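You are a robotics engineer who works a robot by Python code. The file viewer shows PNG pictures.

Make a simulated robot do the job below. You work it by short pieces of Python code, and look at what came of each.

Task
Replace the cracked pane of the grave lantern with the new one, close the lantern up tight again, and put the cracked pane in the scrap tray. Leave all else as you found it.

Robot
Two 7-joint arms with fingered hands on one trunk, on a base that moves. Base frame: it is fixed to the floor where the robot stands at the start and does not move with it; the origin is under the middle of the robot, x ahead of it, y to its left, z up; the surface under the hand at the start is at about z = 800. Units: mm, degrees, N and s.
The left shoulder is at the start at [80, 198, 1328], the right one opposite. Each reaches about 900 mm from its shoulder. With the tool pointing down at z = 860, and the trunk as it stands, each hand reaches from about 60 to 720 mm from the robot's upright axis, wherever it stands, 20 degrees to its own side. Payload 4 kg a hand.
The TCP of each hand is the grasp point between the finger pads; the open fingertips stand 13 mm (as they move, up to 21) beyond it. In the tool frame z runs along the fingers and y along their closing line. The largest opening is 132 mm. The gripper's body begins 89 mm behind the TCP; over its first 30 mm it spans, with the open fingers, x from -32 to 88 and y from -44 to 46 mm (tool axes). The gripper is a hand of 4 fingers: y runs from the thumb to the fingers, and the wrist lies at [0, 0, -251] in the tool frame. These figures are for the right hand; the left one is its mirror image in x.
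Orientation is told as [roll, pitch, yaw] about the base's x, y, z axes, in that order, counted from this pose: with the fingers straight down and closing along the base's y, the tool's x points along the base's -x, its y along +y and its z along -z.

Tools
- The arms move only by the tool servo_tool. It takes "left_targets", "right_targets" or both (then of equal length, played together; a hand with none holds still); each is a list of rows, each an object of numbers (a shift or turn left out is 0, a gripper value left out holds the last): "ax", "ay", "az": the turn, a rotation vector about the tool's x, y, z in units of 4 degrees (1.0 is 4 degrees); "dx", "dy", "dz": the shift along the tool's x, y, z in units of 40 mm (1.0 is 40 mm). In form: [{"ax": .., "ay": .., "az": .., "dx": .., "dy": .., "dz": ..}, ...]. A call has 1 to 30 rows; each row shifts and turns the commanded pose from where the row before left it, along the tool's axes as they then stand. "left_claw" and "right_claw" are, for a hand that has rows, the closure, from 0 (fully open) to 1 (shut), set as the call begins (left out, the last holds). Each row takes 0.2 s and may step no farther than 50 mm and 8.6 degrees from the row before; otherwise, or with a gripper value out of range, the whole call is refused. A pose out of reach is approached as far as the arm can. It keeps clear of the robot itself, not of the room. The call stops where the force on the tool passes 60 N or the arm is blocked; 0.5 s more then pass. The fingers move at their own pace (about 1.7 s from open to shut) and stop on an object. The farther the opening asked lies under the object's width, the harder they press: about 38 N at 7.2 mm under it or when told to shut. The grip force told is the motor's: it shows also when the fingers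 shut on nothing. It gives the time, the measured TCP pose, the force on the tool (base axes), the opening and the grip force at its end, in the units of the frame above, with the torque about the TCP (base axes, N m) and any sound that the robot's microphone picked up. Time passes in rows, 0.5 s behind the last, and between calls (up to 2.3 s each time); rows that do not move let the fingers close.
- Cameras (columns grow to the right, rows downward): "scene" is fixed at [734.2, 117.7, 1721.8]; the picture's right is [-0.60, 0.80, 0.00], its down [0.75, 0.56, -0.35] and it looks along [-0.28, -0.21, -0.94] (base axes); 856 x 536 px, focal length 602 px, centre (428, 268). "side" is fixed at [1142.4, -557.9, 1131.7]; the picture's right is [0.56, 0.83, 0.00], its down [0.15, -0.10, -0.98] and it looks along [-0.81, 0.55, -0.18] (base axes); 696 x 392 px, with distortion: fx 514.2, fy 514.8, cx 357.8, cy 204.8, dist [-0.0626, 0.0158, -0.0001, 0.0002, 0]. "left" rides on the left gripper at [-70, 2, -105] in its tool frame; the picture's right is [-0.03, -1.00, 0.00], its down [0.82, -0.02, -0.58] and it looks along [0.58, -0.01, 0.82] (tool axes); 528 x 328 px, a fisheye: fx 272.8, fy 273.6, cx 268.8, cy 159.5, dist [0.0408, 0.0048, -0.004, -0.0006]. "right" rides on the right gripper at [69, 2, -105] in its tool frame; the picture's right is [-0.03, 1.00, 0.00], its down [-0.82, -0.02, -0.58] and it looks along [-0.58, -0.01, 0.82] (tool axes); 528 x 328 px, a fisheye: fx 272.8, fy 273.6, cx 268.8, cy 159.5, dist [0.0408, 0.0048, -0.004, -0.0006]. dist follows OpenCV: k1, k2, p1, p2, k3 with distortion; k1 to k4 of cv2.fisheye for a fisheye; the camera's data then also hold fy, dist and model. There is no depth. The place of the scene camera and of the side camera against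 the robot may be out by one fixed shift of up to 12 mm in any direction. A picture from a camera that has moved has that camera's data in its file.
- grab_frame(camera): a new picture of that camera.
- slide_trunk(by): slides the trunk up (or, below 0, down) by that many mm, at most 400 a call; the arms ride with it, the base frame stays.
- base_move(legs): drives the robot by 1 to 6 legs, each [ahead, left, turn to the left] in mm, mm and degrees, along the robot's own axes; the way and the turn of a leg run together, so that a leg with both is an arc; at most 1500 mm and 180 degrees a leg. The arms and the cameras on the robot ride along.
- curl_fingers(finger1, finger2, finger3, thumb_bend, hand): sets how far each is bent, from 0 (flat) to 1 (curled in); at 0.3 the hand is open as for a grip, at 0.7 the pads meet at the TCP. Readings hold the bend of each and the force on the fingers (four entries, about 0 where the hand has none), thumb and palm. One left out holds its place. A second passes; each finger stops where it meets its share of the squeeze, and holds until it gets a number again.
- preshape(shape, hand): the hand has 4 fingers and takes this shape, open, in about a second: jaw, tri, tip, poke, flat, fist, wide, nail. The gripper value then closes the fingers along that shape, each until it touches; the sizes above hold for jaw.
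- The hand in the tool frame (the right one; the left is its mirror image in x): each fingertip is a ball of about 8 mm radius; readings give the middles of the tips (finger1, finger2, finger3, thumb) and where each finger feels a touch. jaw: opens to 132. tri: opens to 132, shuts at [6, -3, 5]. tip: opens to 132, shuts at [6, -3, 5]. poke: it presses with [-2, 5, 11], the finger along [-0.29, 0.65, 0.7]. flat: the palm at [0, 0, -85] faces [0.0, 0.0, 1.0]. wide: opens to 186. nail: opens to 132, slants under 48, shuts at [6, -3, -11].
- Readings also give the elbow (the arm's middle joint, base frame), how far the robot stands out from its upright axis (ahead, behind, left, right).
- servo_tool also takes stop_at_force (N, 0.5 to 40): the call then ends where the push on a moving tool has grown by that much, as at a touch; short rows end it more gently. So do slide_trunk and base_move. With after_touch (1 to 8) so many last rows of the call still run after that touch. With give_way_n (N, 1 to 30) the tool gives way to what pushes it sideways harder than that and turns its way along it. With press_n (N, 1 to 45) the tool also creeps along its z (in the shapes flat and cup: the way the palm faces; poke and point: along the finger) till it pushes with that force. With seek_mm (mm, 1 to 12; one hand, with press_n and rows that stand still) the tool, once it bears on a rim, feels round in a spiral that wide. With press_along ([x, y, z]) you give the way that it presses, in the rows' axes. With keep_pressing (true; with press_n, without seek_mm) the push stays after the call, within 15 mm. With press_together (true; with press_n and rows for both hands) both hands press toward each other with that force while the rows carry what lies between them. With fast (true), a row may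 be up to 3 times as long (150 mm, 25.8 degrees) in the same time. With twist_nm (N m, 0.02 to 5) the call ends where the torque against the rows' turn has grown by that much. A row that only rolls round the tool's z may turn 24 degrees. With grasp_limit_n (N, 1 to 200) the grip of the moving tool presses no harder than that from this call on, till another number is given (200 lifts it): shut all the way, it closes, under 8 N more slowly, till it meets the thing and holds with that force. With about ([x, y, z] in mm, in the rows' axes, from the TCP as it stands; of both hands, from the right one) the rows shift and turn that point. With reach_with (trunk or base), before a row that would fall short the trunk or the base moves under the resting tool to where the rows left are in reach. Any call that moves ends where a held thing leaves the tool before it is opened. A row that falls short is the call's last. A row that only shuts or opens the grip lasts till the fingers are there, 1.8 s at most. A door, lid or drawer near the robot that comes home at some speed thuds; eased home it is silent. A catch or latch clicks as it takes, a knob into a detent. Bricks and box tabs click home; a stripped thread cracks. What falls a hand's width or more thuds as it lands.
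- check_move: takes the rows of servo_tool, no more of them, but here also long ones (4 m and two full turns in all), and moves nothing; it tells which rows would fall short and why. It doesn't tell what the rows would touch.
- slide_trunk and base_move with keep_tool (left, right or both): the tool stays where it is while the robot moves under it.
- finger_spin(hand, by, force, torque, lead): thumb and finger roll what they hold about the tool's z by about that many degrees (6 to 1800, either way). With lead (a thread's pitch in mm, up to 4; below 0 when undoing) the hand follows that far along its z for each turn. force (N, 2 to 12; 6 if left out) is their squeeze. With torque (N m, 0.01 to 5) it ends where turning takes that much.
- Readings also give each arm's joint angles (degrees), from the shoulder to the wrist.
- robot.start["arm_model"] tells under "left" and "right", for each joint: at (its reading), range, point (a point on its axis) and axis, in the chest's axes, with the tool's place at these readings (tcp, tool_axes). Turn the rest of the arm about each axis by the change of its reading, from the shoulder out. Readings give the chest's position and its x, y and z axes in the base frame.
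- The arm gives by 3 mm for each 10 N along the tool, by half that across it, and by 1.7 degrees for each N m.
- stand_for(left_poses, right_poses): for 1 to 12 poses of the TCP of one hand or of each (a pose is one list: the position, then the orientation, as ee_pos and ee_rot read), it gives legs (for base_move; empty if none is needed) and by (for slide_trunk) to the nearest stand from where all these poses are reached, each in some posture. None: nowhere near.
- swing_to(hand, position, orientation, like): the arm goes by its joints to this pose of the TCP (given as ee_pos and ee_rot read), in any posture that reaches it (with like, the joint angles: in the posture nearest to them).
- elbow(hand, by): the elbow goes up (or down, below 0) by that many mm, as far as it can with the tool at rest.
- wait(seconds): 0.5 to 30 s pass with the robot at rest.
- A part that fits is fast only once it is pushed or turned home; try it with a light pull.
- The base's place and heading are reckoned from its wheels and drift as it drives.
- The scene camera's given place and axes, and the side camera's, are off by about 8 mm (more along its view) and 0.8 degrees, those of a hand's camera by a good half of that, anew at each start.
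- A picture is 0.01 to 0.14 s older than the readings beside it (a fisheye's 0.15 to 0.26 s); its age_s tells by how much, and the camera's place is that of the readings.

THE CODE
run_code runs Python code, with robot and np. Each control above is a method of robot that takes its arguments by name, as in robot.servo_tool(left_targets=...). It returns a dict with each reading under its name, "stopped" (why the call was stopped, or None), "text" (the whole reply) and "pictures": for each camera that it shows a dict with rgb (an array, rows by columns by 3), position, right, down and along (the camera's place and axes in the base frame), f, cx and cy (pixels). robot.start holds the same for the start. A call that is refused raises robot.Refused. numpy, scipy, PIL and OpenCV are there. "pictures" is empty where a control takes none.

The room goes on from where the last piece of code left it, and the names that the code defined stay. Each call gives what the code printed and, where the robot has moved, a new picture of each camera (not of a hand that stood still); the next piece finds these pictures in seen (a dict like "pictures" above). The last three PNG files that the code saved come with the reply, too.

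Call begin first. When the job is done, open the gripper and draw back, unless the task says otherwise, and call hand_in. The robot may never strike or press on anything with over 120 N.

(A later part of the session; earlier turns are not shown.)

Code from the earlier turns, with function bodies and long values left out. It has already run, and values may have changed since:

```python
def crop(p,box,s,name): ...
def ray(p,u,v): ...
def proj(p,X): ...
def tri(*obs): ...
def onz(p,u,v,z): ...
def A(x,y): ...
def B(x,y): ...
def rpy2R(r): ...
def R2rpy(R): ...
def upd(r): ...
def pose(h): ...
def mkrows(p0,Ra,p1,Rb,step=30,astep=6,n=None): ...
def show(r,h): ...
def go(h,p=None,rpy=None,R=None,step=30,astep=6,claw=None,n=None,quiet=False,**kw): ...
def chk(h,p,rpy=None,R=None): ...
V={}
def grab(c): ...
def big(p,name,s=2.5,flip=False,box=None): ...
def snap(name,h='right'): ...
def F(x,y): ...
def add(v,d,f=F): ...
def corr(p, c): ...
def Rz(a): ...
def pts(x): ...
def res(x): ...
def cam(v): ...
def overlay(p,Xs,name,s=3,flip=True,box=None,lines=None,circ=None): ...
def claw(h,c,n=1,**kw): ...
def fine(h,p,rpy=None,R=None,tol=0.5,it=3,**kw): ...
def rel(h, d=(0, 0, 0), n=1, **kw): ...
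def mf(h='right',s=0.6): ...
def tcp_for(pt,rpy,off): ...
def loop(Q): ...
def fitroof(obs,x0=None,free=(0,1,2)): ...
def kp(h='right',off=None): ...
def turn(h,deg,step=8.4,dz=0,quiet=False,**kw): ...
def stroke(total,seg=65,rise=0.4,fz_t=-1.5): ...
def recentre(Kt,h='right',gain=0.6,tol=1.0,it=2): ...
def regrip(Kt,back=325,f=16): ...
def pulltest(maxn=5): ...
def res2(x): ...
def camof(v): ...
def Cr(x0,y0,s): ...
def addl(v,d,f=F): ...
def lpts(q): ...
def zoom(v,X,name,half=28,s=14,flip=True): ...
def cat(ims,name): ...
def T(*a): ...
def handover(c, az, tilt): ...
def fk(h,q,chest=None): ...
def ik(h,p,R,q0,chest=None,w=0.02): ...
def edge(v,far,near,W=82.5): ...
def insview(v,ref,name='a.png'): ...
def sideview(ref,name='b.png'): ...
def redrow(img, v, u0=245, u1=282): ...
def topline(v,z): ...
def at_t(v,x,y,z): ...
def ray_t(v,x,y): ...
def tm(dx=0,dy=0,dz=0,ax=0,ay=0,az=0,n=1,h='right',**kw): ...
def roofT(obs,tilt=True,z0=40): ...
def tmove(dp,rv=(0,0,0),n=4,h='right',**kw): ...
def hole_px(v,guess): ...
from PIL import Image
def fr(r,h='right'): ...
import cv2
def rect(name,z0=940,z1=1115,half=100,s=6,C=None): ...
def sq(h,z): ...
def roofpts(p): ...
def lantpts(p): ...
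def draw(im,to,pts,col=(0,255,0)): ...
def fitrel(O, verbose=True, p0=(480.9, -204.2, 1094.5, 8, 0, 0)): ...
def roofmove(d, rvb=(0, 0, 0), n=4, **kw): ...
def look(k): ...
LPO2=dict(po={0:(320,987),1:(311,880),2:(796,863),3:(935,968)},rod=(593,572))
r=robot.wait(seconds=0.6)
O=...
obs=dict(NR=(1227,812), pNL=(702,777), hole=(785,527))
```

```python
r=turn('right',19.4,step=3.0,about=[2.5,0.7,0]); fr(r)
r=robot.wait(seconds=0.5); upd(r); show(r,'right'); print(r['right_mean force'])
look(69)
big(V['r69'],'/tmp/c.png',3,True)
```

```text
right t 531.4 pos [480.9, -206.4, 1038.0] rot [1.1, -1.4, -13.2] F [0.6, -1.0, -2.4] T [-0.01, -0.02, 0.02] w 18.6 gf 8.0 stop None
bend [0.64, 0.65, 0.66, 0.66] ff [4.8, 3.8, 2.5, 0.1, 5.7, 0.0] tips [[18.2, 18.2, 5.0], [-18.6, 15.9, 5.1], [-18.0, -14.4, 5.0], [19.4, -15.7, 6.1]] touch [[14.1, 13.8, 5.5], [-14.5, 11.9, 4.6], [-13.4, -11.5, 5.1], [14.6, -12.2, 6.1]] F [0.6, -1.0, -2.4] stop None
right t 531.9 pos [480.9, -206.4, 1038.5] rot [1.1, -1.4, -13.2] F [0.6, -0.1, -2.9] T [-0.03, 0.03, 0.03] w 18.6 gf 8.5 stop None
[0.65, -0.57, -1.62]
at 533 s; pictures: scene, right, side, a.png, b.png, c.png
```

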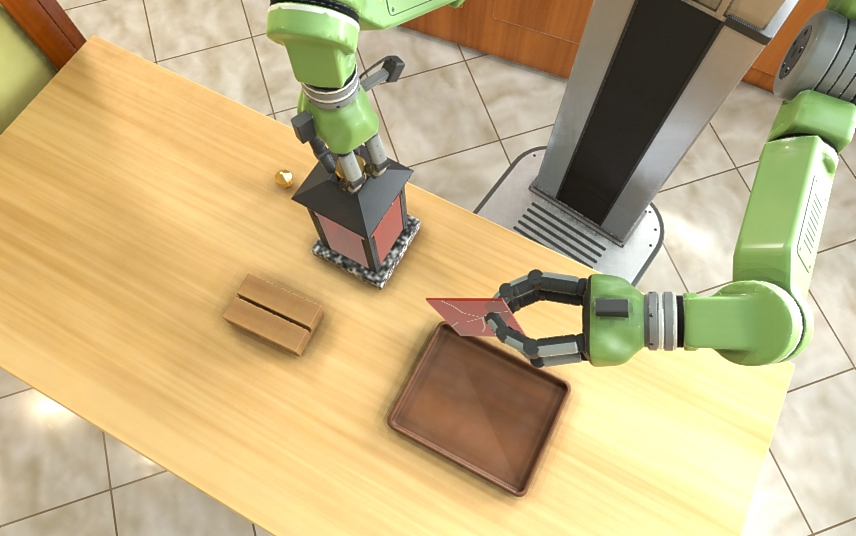

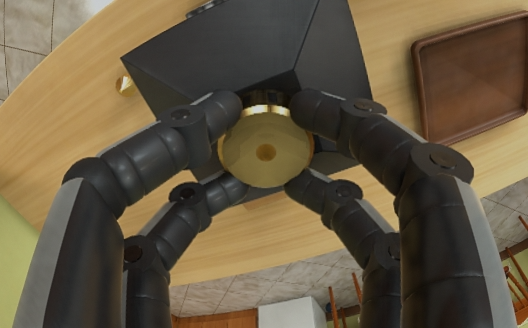

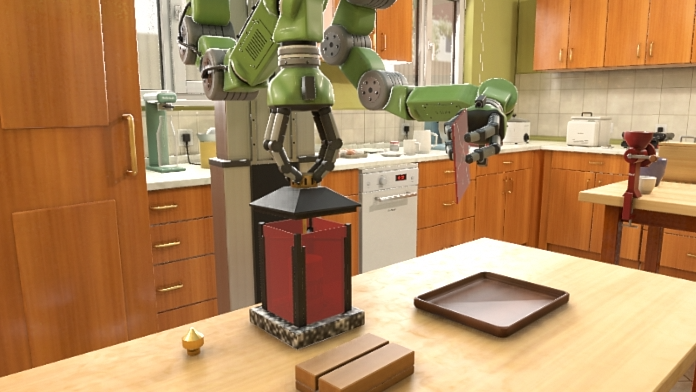

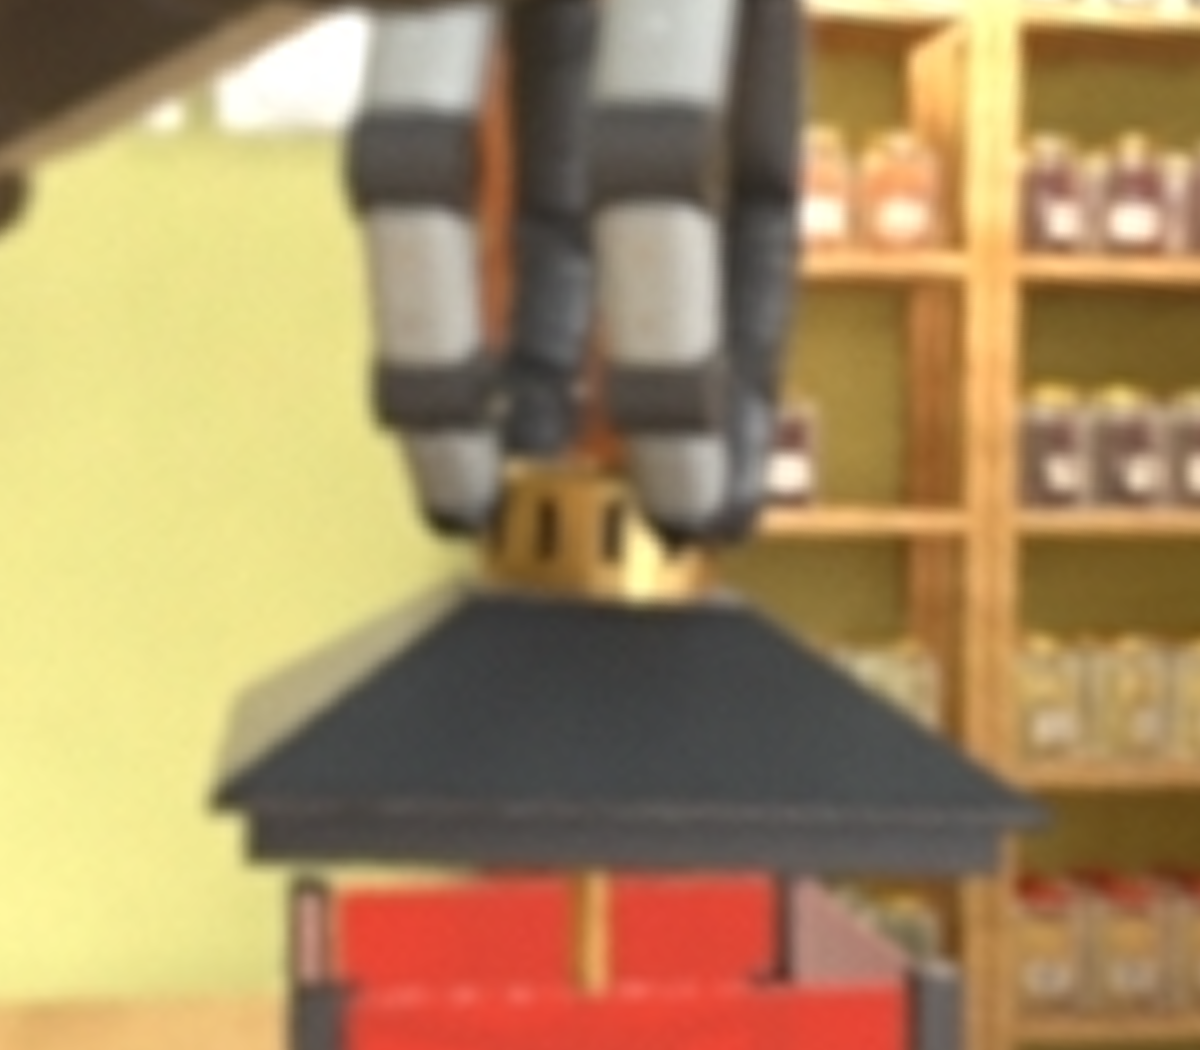

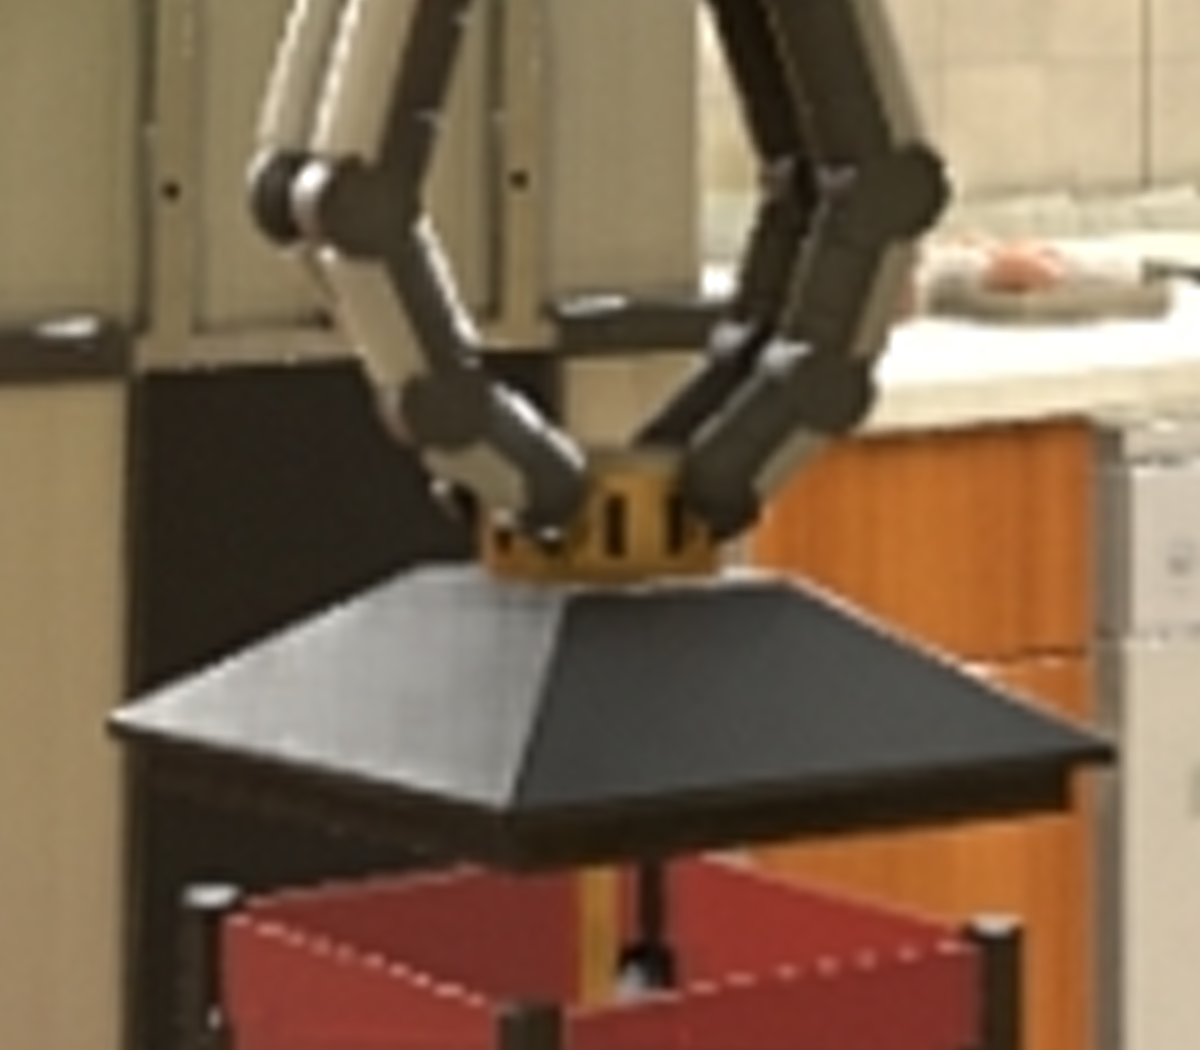

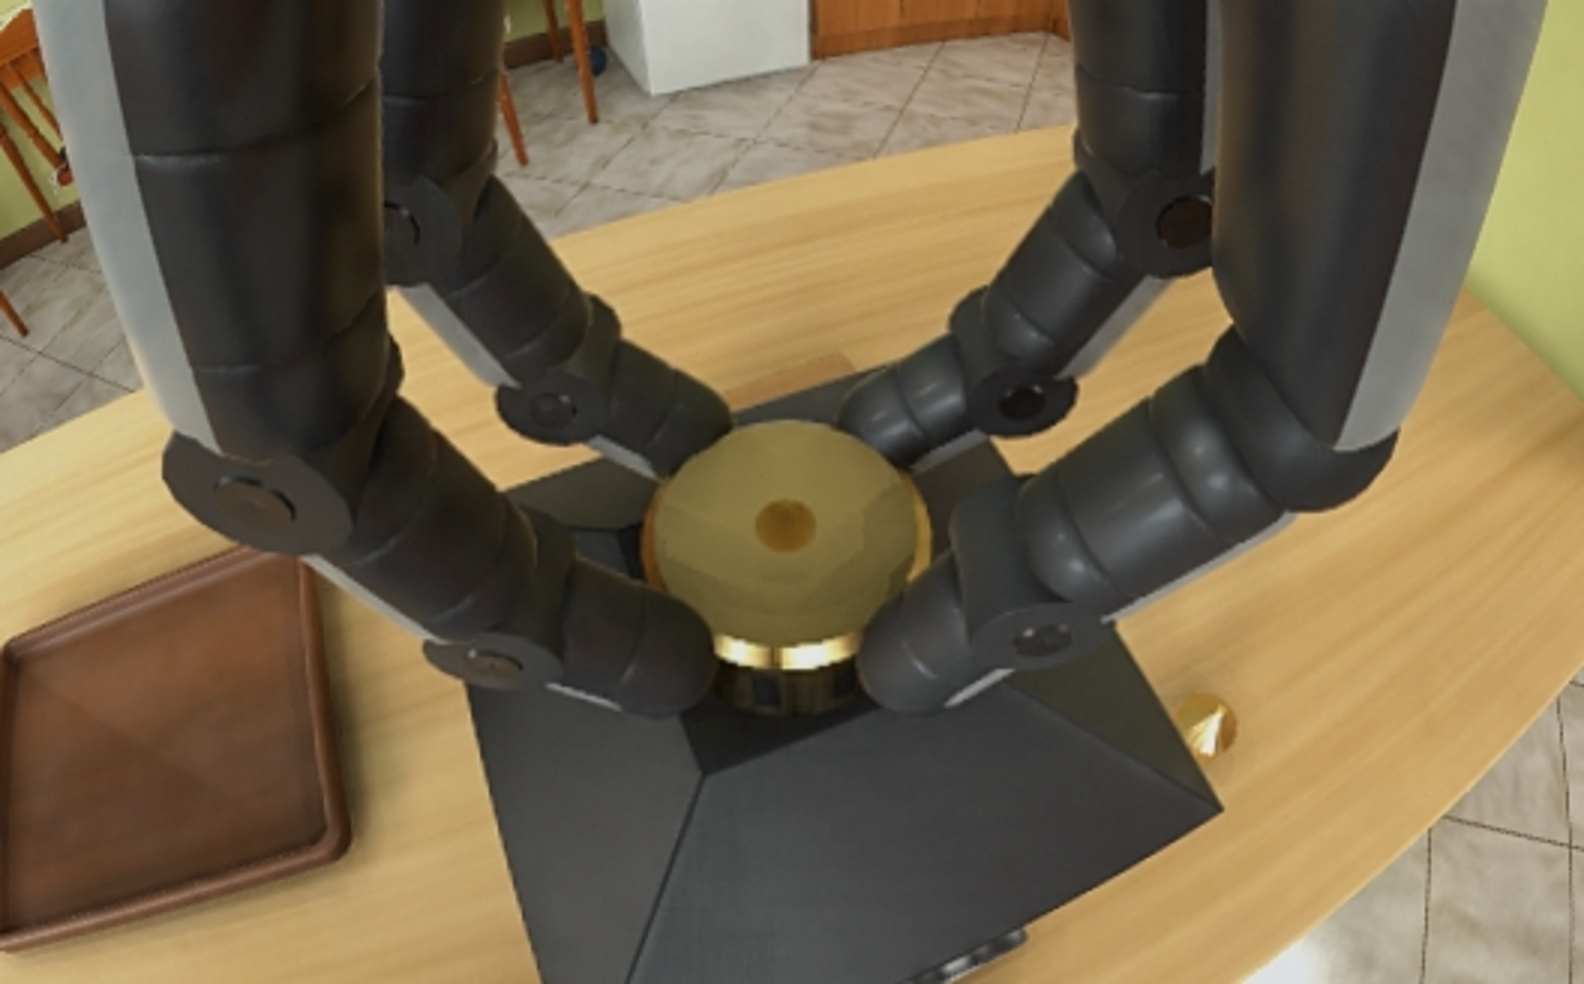

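```python
O={'l69':dict(po={0:(320,987),1:(311,880),3:(935,968)},e={0:(206,800),3:(1056,813)}),
   'side69':dict(po={0:(992,924),1:(530,1004),2:(211,894)},e={0:(1117,745),1:(511,807),2:(104,719)},pl={0:(790,579),1:(565,597),2:(415,570)})}
x=fitrel(O,p0=(481,-206,1035,8,0,0))
print(pose('right')[0])
```

```text
roof [ 479.52 -205.77 1035.26    8.31   -2.02   -2.18] lant yaw,dz [ 8.32 -3.37] cams [-10.2  -3.7  -0.1  -4.  -13.8  -0.1] rms 2.4
[-0.  2. -2. -2.  2.  1.  1. -1. -1. -1. -0. -7. -2. -1. -2.  7.  2. -2.  1. -0. -1.  1. -0.  1.  4.  3.  3. -0.  4. -0.]
[ 480.9 -206.4 1038.5]
at 533 s; pictures: none, as the robot has not moved
```

```python
r=roofmove((0.5,-1.1,-11),(1.8,2.0,0),n=8,stop_at_force=3.0); fr(r)
r=robot.wait(seconds=0.5); upd(r); show(r,'right'); print(r['right_mean force'])
look(70)
big(V['r70'],'/tmp/c.png',3,True)
```

```text
right t 535.0 pos [480.7, -206.7, 1031.7] rot [2.1, 0.4, -13.0] F [0.9, -0.7, -3.1] T [-0.04, 0.01, 0.04] w 18.1 gf 8.3 stop stopped in row 8 (right hand): the force on the tool changed by as much as was asked; the commanded pose now lies on the row's line, as far along as the tool got
bend [0.64, 0.65, 0.66, 0.66] ff [4.6, 3.8, 2.9, 0.0, 5.7, 0.1] tips [[18.1, 16.8, 5.4], [-18.6, 15.9, 5.1], [-18.0, -14.4, 5.0], [19.4, -15.7, 6.1]] touch [[13.8, 12.7, 5.4], [-14.2, 12.1, 5.4], [-14.2, -11.7, 5.1], [15.2, -12.5, 5.9]] F [0.9, -0.7, -3.1] stop stopped in row 8 (right hand): the force on the tool changed by as much as was asked; the commanded pose now lies on the row's line, as far along as the tool got
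right t 535.5 pos [481.1, -206.3, 1033.5] rot [2.1, 0.4, -13.0] F [0.2, -1.5, -2.0] T [-0.05, 0.03, 0.04] w 18.1 gf 8.0 stop None
[-0.07, -0.76, -1.77]
at 536 s; pictures: scene, right, side, a.png, b.png, c.png
```

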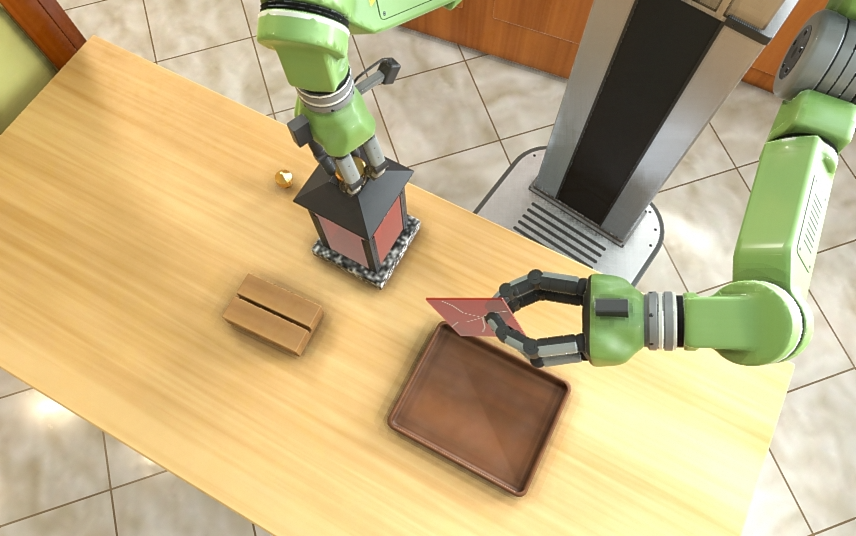

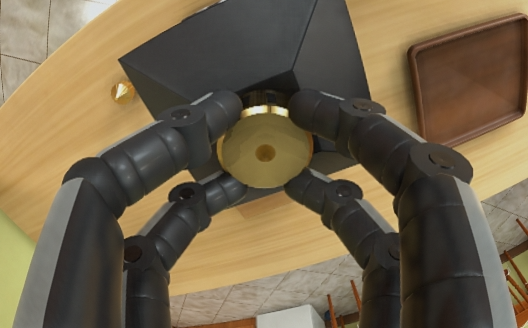

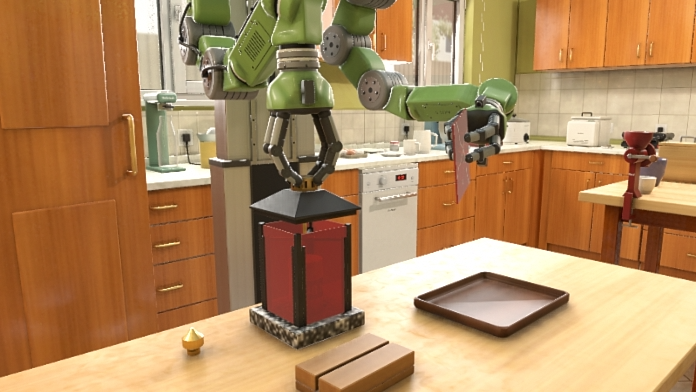

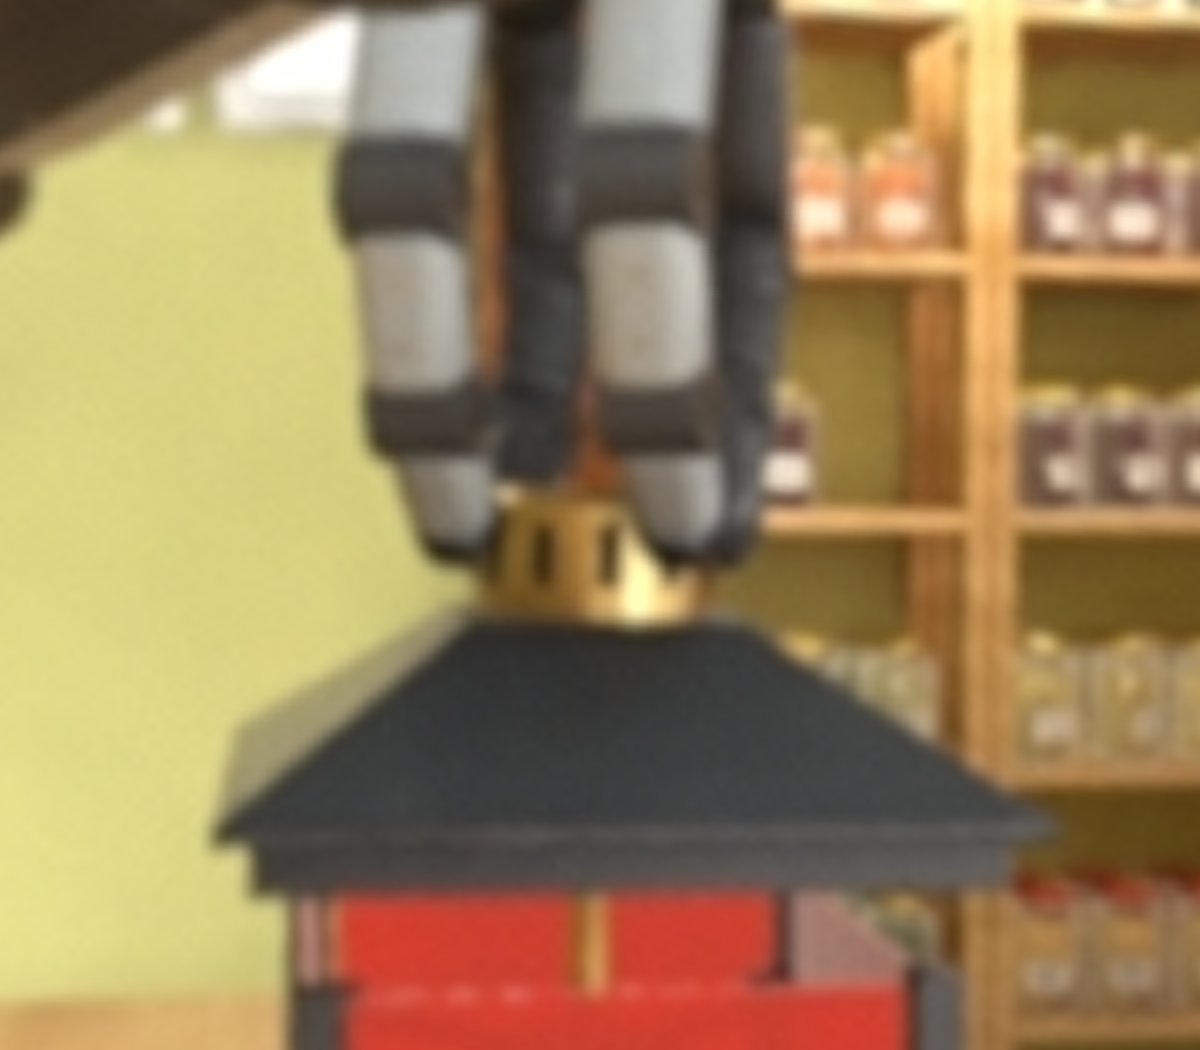

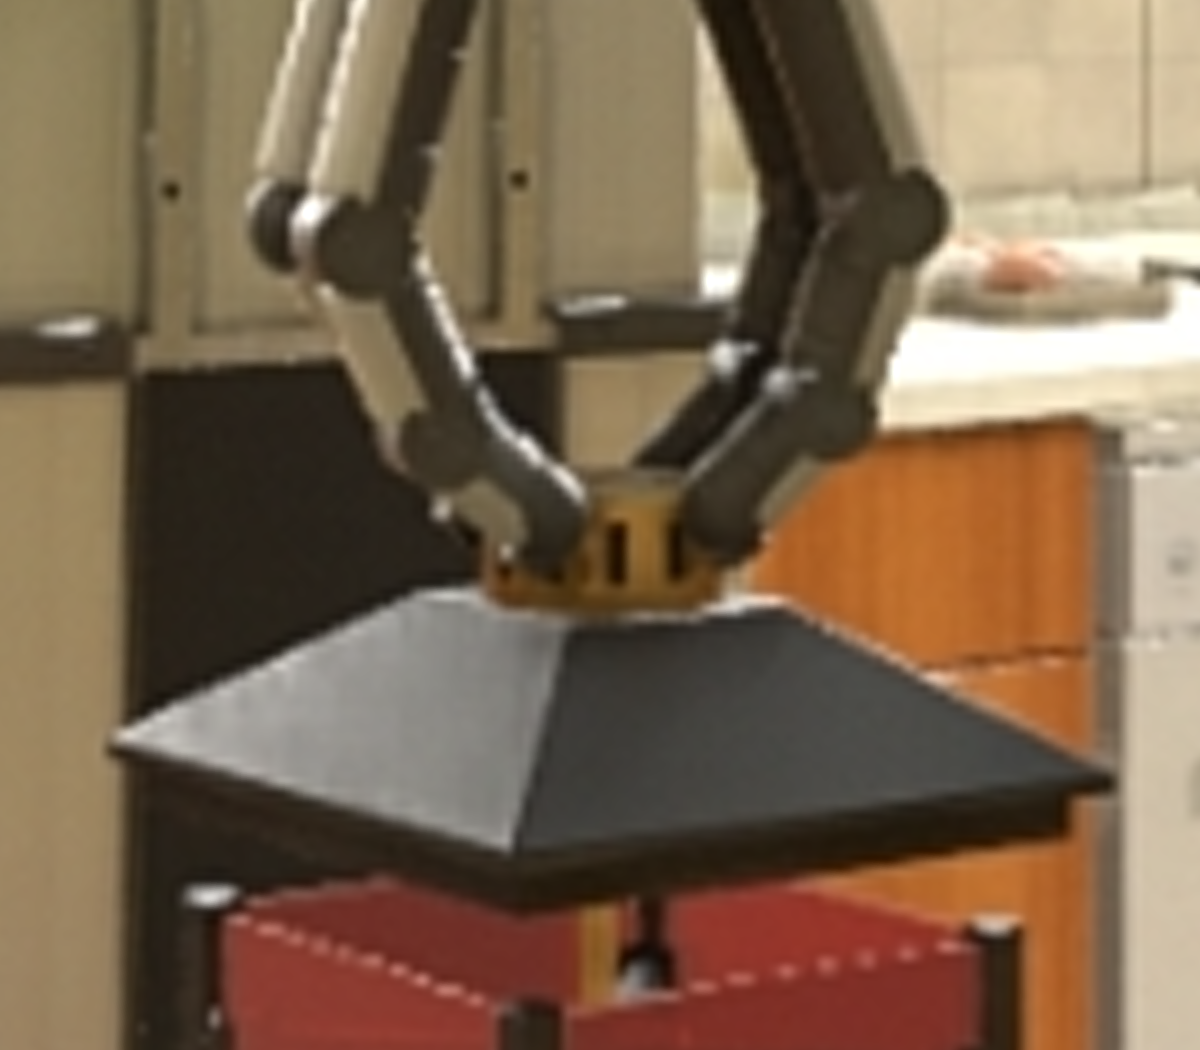

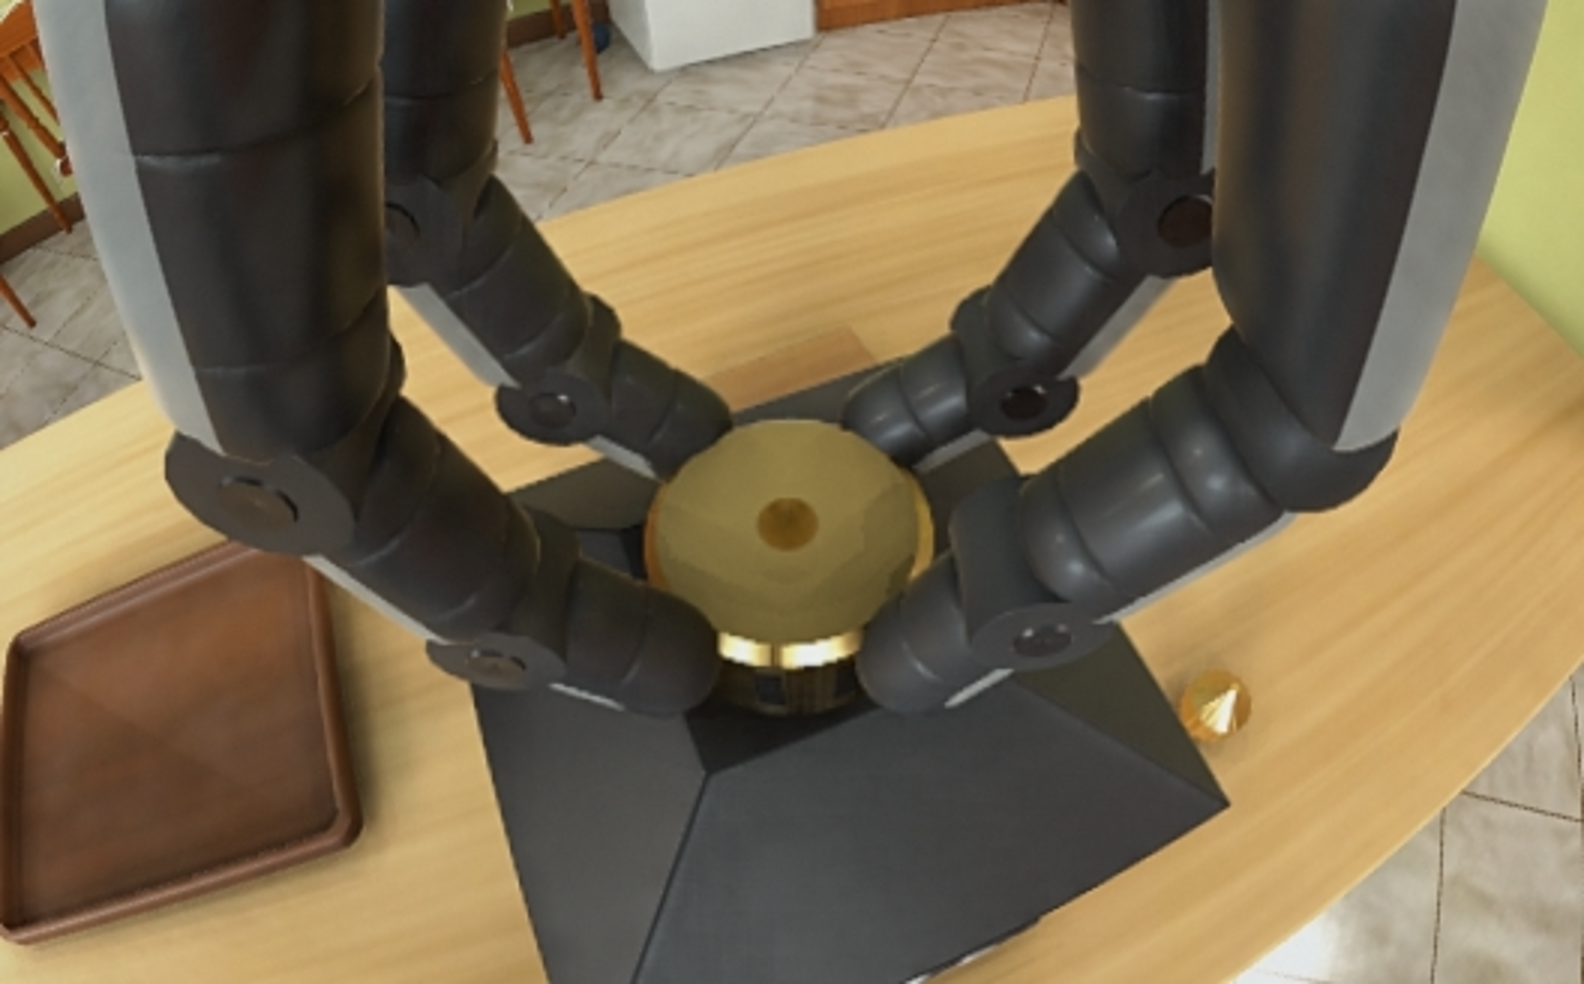

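```python
r=roofmove((0,-0.4,-12),n=8,stop_at_force=4.0); fr(r)
r=robot.wait(seconds=0.5); upd(r); show(r,'right'); print(r['right_mean force'])
look(71)
big(V['r71'],'/tmp/c.png',3,True)
```

```text
right t 537.9 pos [479.2, -207.4, 1032.6] rot [2.3, 0.4, -13.1] F [1.7, -1.3, -2.0] T [-0.03, 0.02, -0.01] w 20.7 gf 5.0 stop stopped in row 5 (right hand): the force on the tool changed by as much as was asked; the commanded pose now lies on the row's line, as far along as the tool got
bend [0.64, 0.65, 0.65, 0.64] ff [2.3, 2.6, 3.0, 0.1, 1.5, 0.0] tips [[17.5, 18.3, 6.2], [-18.6, 15.9, 5.1], [-18.0, -16.6, 5.0], [18.1, -18.4, 4.9]] touch [[14.1, 13.2, 5.9], [-14.6, 10.8, 4.7], [-14.1, -10.6, 4.7], [13.8, -12.9, 5.4]] F [1.7, -1.3, -2.0] stop stopped in row 5 (right hand): the force on the tool changed by as much as was asked; the commanded pose now lies on the row's line, as far along as the tool got
right t 538.4 pos [480.4, -206.6, 1032.7] rot [2.3, 0.5, -13.1] F [-0.1, -0.2, -1.0] T [0.02, -0.02, 0.01] w 20.1 gf 6.0 stop None
[-0.08, 0.1, -1.45]
at 539 s; pictures: scene, side, a.png, b.png, c.png
```

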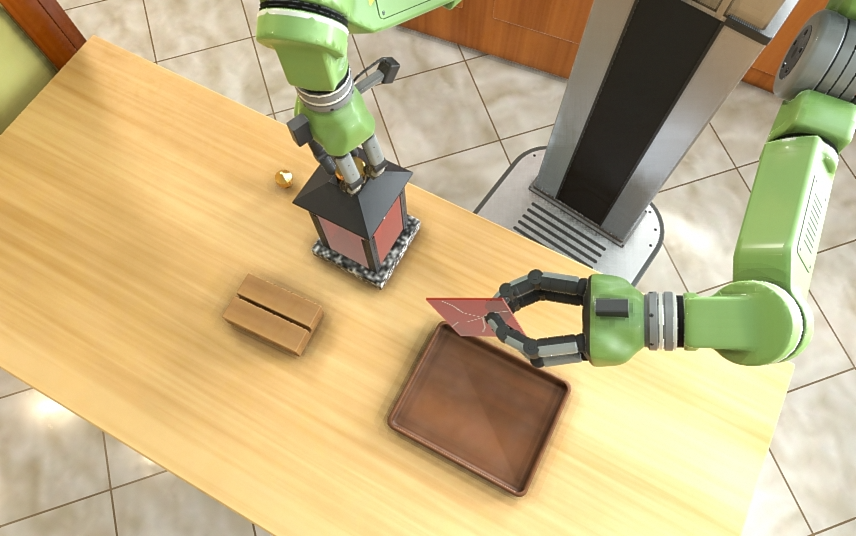

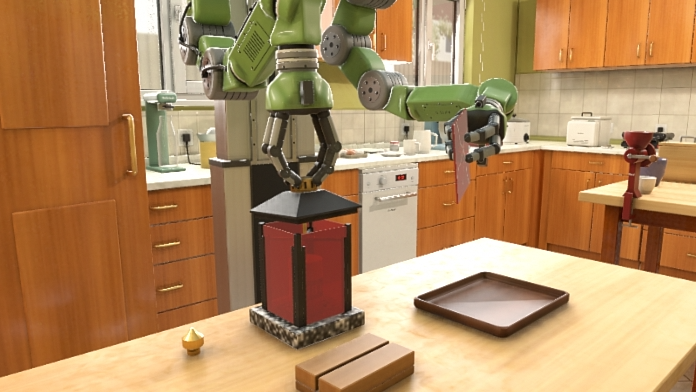

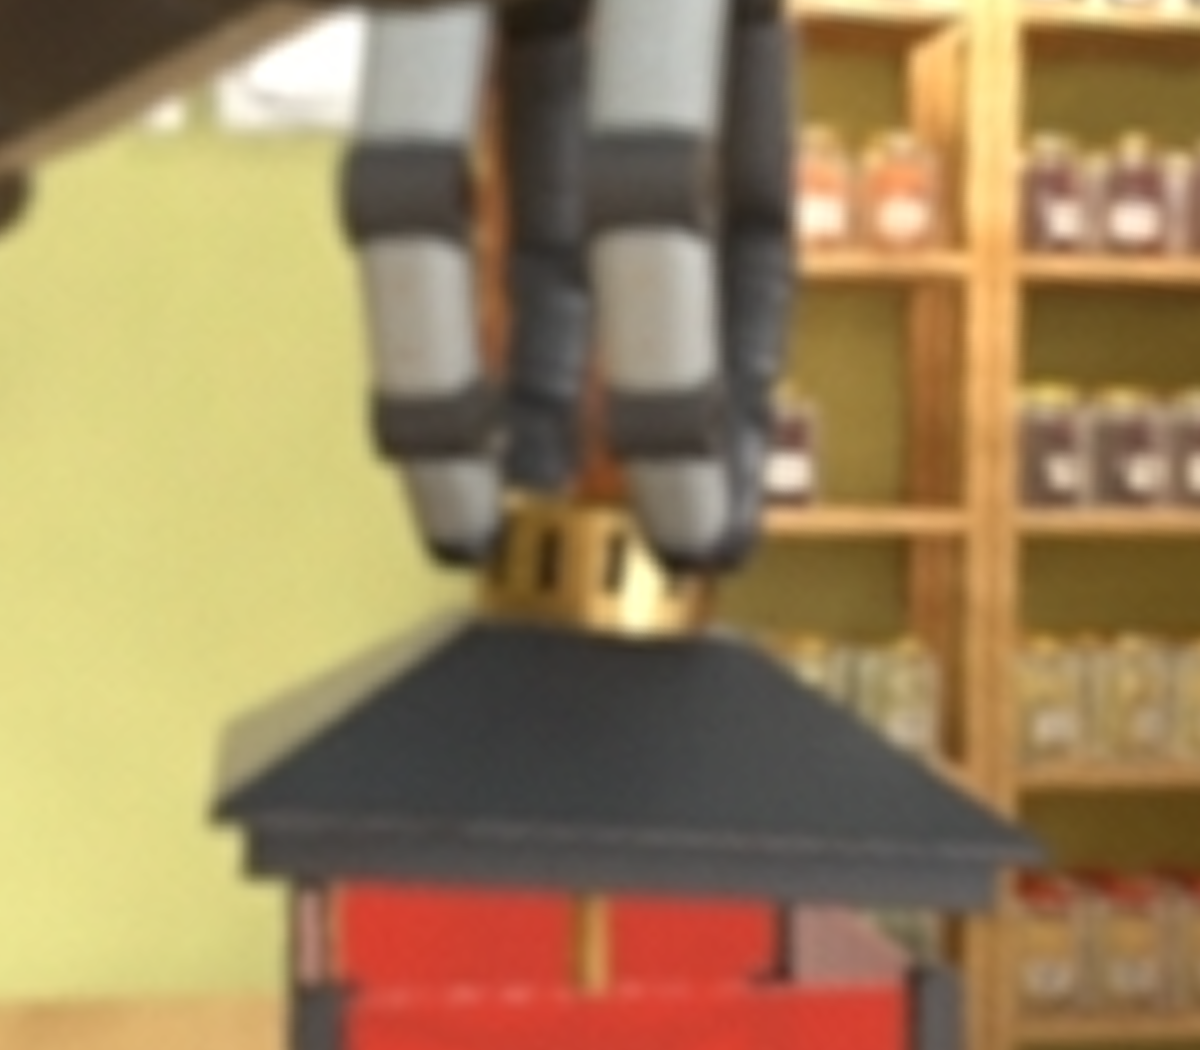

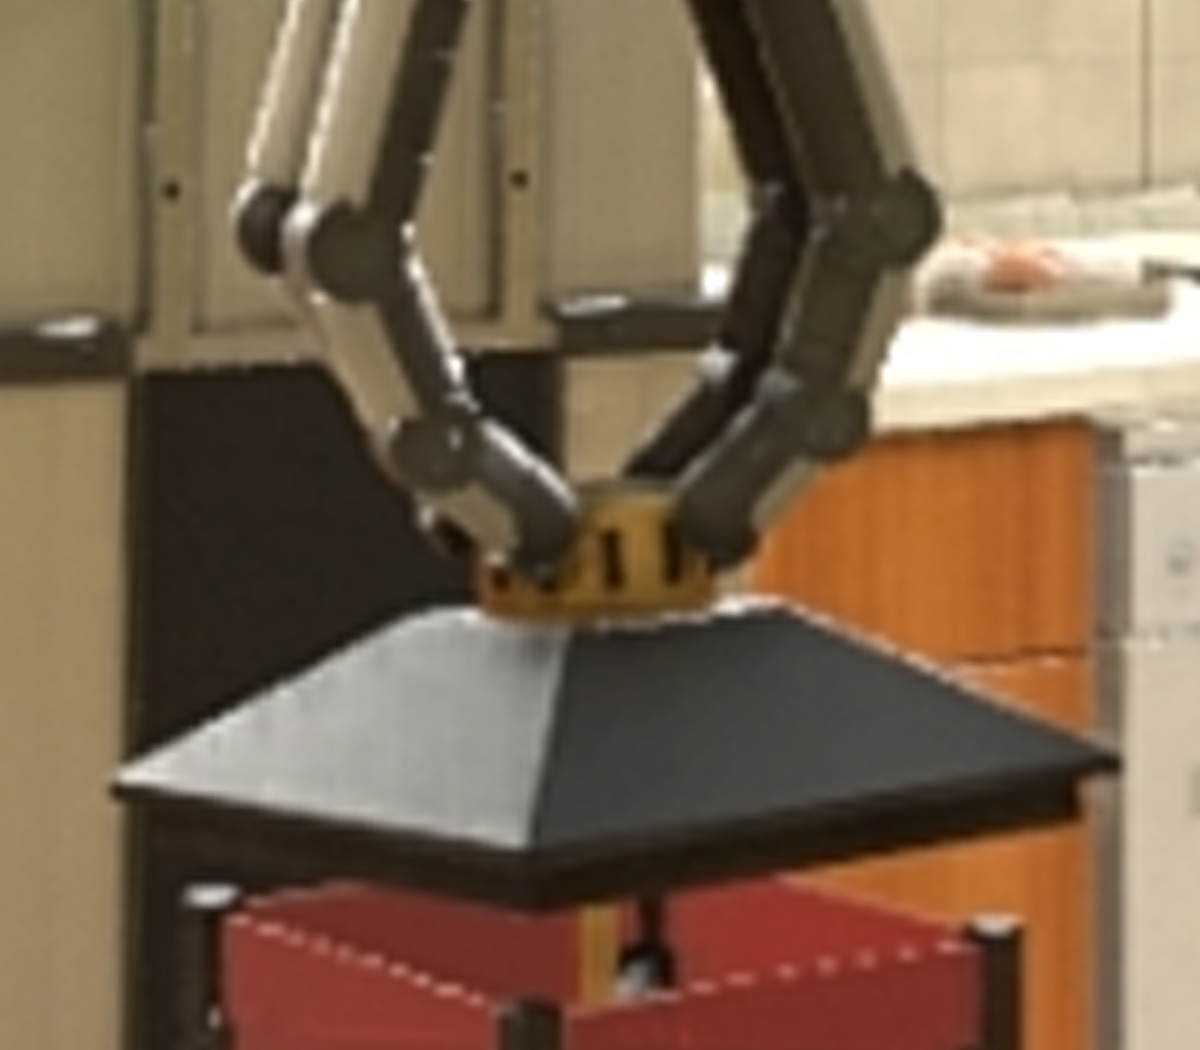

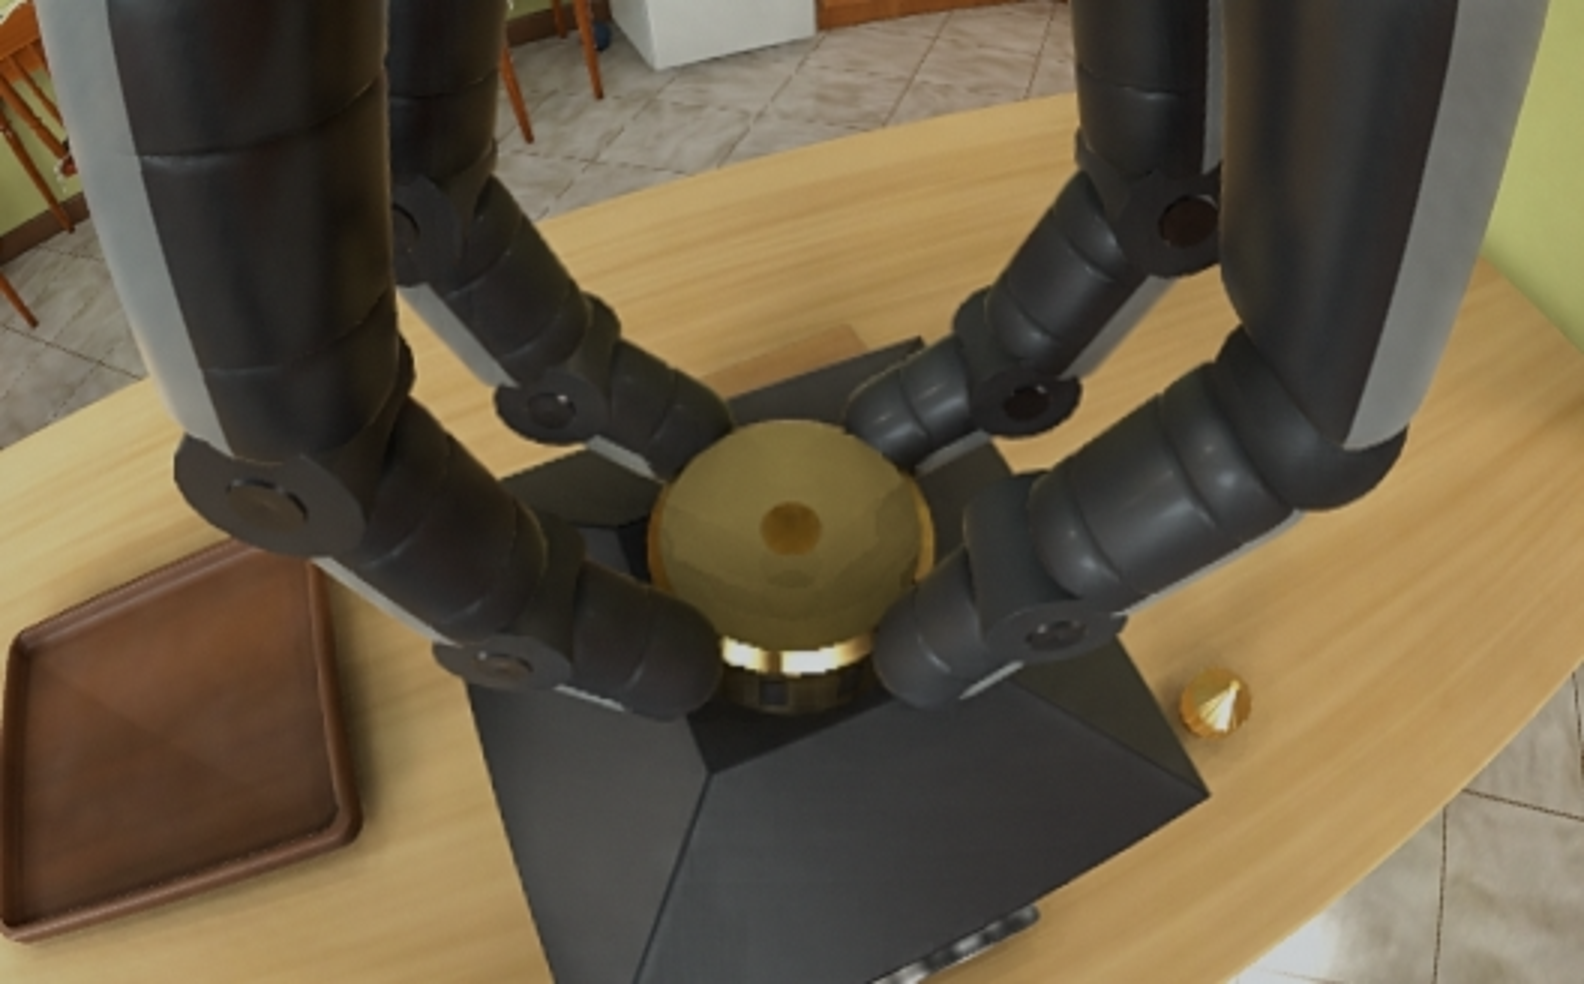

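```python
O={'l70':dict(po={0:(320,987),3:(935,968)},e={0:(210,834),3:(1062,822)}),
   'side70':dict(po={0:(992,924),1:(530,1004),2:(211,894)},e={0:(1117,774),1:(514,850),2:(104,742)},pl={0:(790,603),1:(565,622),2:(418,592)})}
x=fitrel(O,p0=(481,-206,1035,8,0,0))
O={'l71':dict(po={0:(320,987),3:(935,968)},e={0:(209,812),3:(1050,853)}),
   'side71':dict(po={0:(992,924),1:(530,1004),2:(211,894)},e={0:(1122,759),1:(528,848),2:(109,783)},pl={0:(788,602),1:(568,629),2:(415,614)})}
x=fitrel(O,p0=(481,-206,1035,8,0,0))
print(pose('right')[0])
ims=[]
for k in ['r59','r62','r67','r68','r69','r70','r71']:
    a=V[k]['rgb'][::-1,::-1]
    c=a[150:190,243:283]
    ims.append(cv2.resize(c,None,fx=10,fy=10,interpolation=cv2.INTER_CUBIC))
ims.append(ims[-1]*0)
Image.fromarray(np.vstack([np.hstack(ims[:4]),np.hstack(ims[4:])])).save('/tmp/a.png')
```

```text
roof [ 479.93 -205.87 1029.66    8.56   -1.04   -0.84] lant yaw,dz [ 8.63 -4.89] cams [-12.8 -15.5  -0.2  -4.  -22.6   0. ] rms 2.6
[-1.  2.  1. -1.  2. -1. -2.  1. -0. -7. -1.  1. -1.  6.  2. -2. -1. -0.  1.  1. -2.  1.  4.  4.  5. -1.  4.  0.]
roof [ 479.18 -207.24 1027.22    9.54   -0.06   -4.34] lant yaw,dz [ 8.67 -5.36] cams [-11.8 -19.   -0.   -2.7 -25.2   0.2] rms 2.5
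[-1.  1.  1. -1. -1. -1.  1.  1. -0. -7.  0.  1. -1.  6.  1. -1. -2. -0.  0. -1. -2.  1.  5.  3.  5. -1.  4.  1.]
[ 480.4 -206.6 1032.9]
at 539 s; pictures: a.png
```

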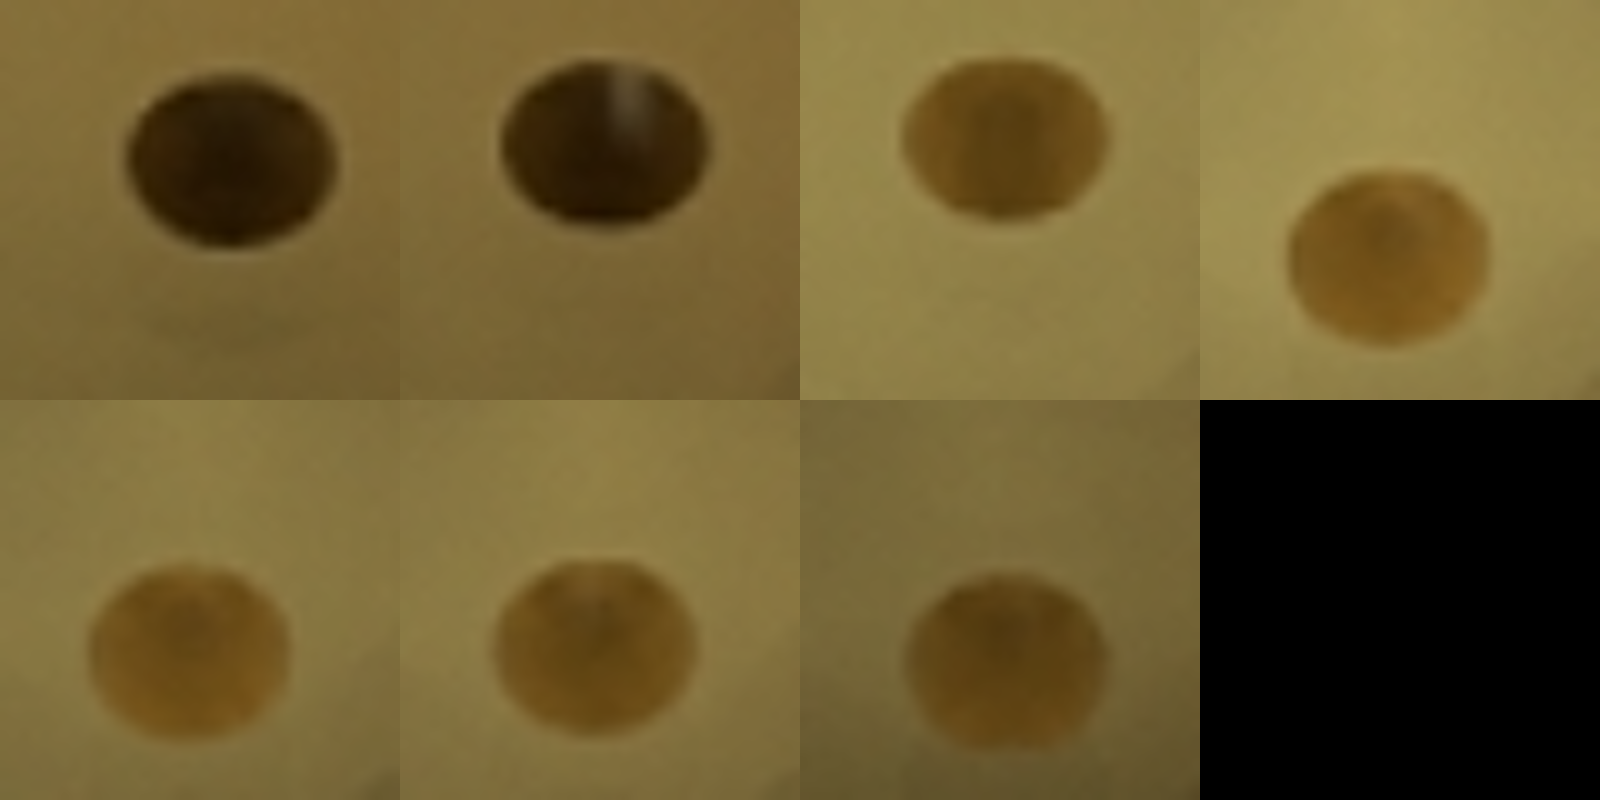

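```python
r=roofmove((1.0,0,0),(0,4.0,-1.0),n=5); fr(r)
r=robot.wait(seconds=0.6); upd(r); print(r['right_ee_pos'],r['right_mean force'])
for i in range(3):
    r=roofmove((0,0,-2.5),n=3)
    r=robot.wait(seconds=0.6); upd(r); print(r['right_ee_pos'],r['right_mean force'],r['right_finger forces'])
    f=r['right_mean force']
    if f[2]>0.5 or np.hypot(f[0],f[1])>2.0: break
look(72)
big(V['r72'],'/tmp/c.png',3,True)
```

```text
right t 540.9 pos [482.2, -206.1, 1034.7] rot [1.2, 4.3, -14.0] F [-0.5, -0.3, -0.5] T [-0.02, -0.01, 0.02] w 20.2 gf 6.7 stop None
bend [0.64, 0.65, 0.65, 0.65] ff [4.0, 2.7, 2.8, 0.1, 3.3, 0.0] tips [[18.3, 16.7, 6.5], [-18.6, 15.9, 5.1], [-18.0, -16.6, 5.0], [18.1, -18.1, 6.5]] touch [[13.6, 13.0, 6.7], [-14.3, 11.3, 5.0], [-14.2, -11.0, 5.1], [13.3, -13.6, 5.8]] F [-0.5, -0.3, -0.5] stop None
[482.3, -206.1, 1034.3] [0.13, -0.04, -1.71]
right t 542.8 pos [480.8, -206.6, 1031.3] rot [1.2, 4.4, -14.0] F [-0.7, -0.2, -1.6] T [0.0, -0.05, 0.01] w 20.1 gf 6.6 stop None
[480.8, -206.6, 1031.3] [0.4, -0.43, -1.71] [3.7, 2.6, 2.9, 0.0, 3.4, 0.1]
right t 544.5 pos [481.8, -207.3, 1028.2] rot [1.2, 4.4, -14.0] F [-0.2, -0.1, -1.8] T [-0.01, 0.0, 0.01] w 19.7 gf 6.1 stop None
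[481.8, -207.3, 1028.2] [-0.06, 0.08, -1.77] [3.9, 2.6, 2.7, 0.0, 3.2, 0.0]
right t 545.7 pos [480.9, -206.7, 1026.6] rot [1.2, 4.4, -14.0] F [0.6, -0.1, -2.0] T [0.0, -0.01, -0.01] w 19.7 gf 5.9 stop None
[480.9, -206.7, 1026.7] [0.0, 0.11, -1.52] [3.9, 2.5, 2.8, 0.1, 3.2, 0.0]
at 547 s; pictures: scene, right, side, a.png, b.png, c.png
```

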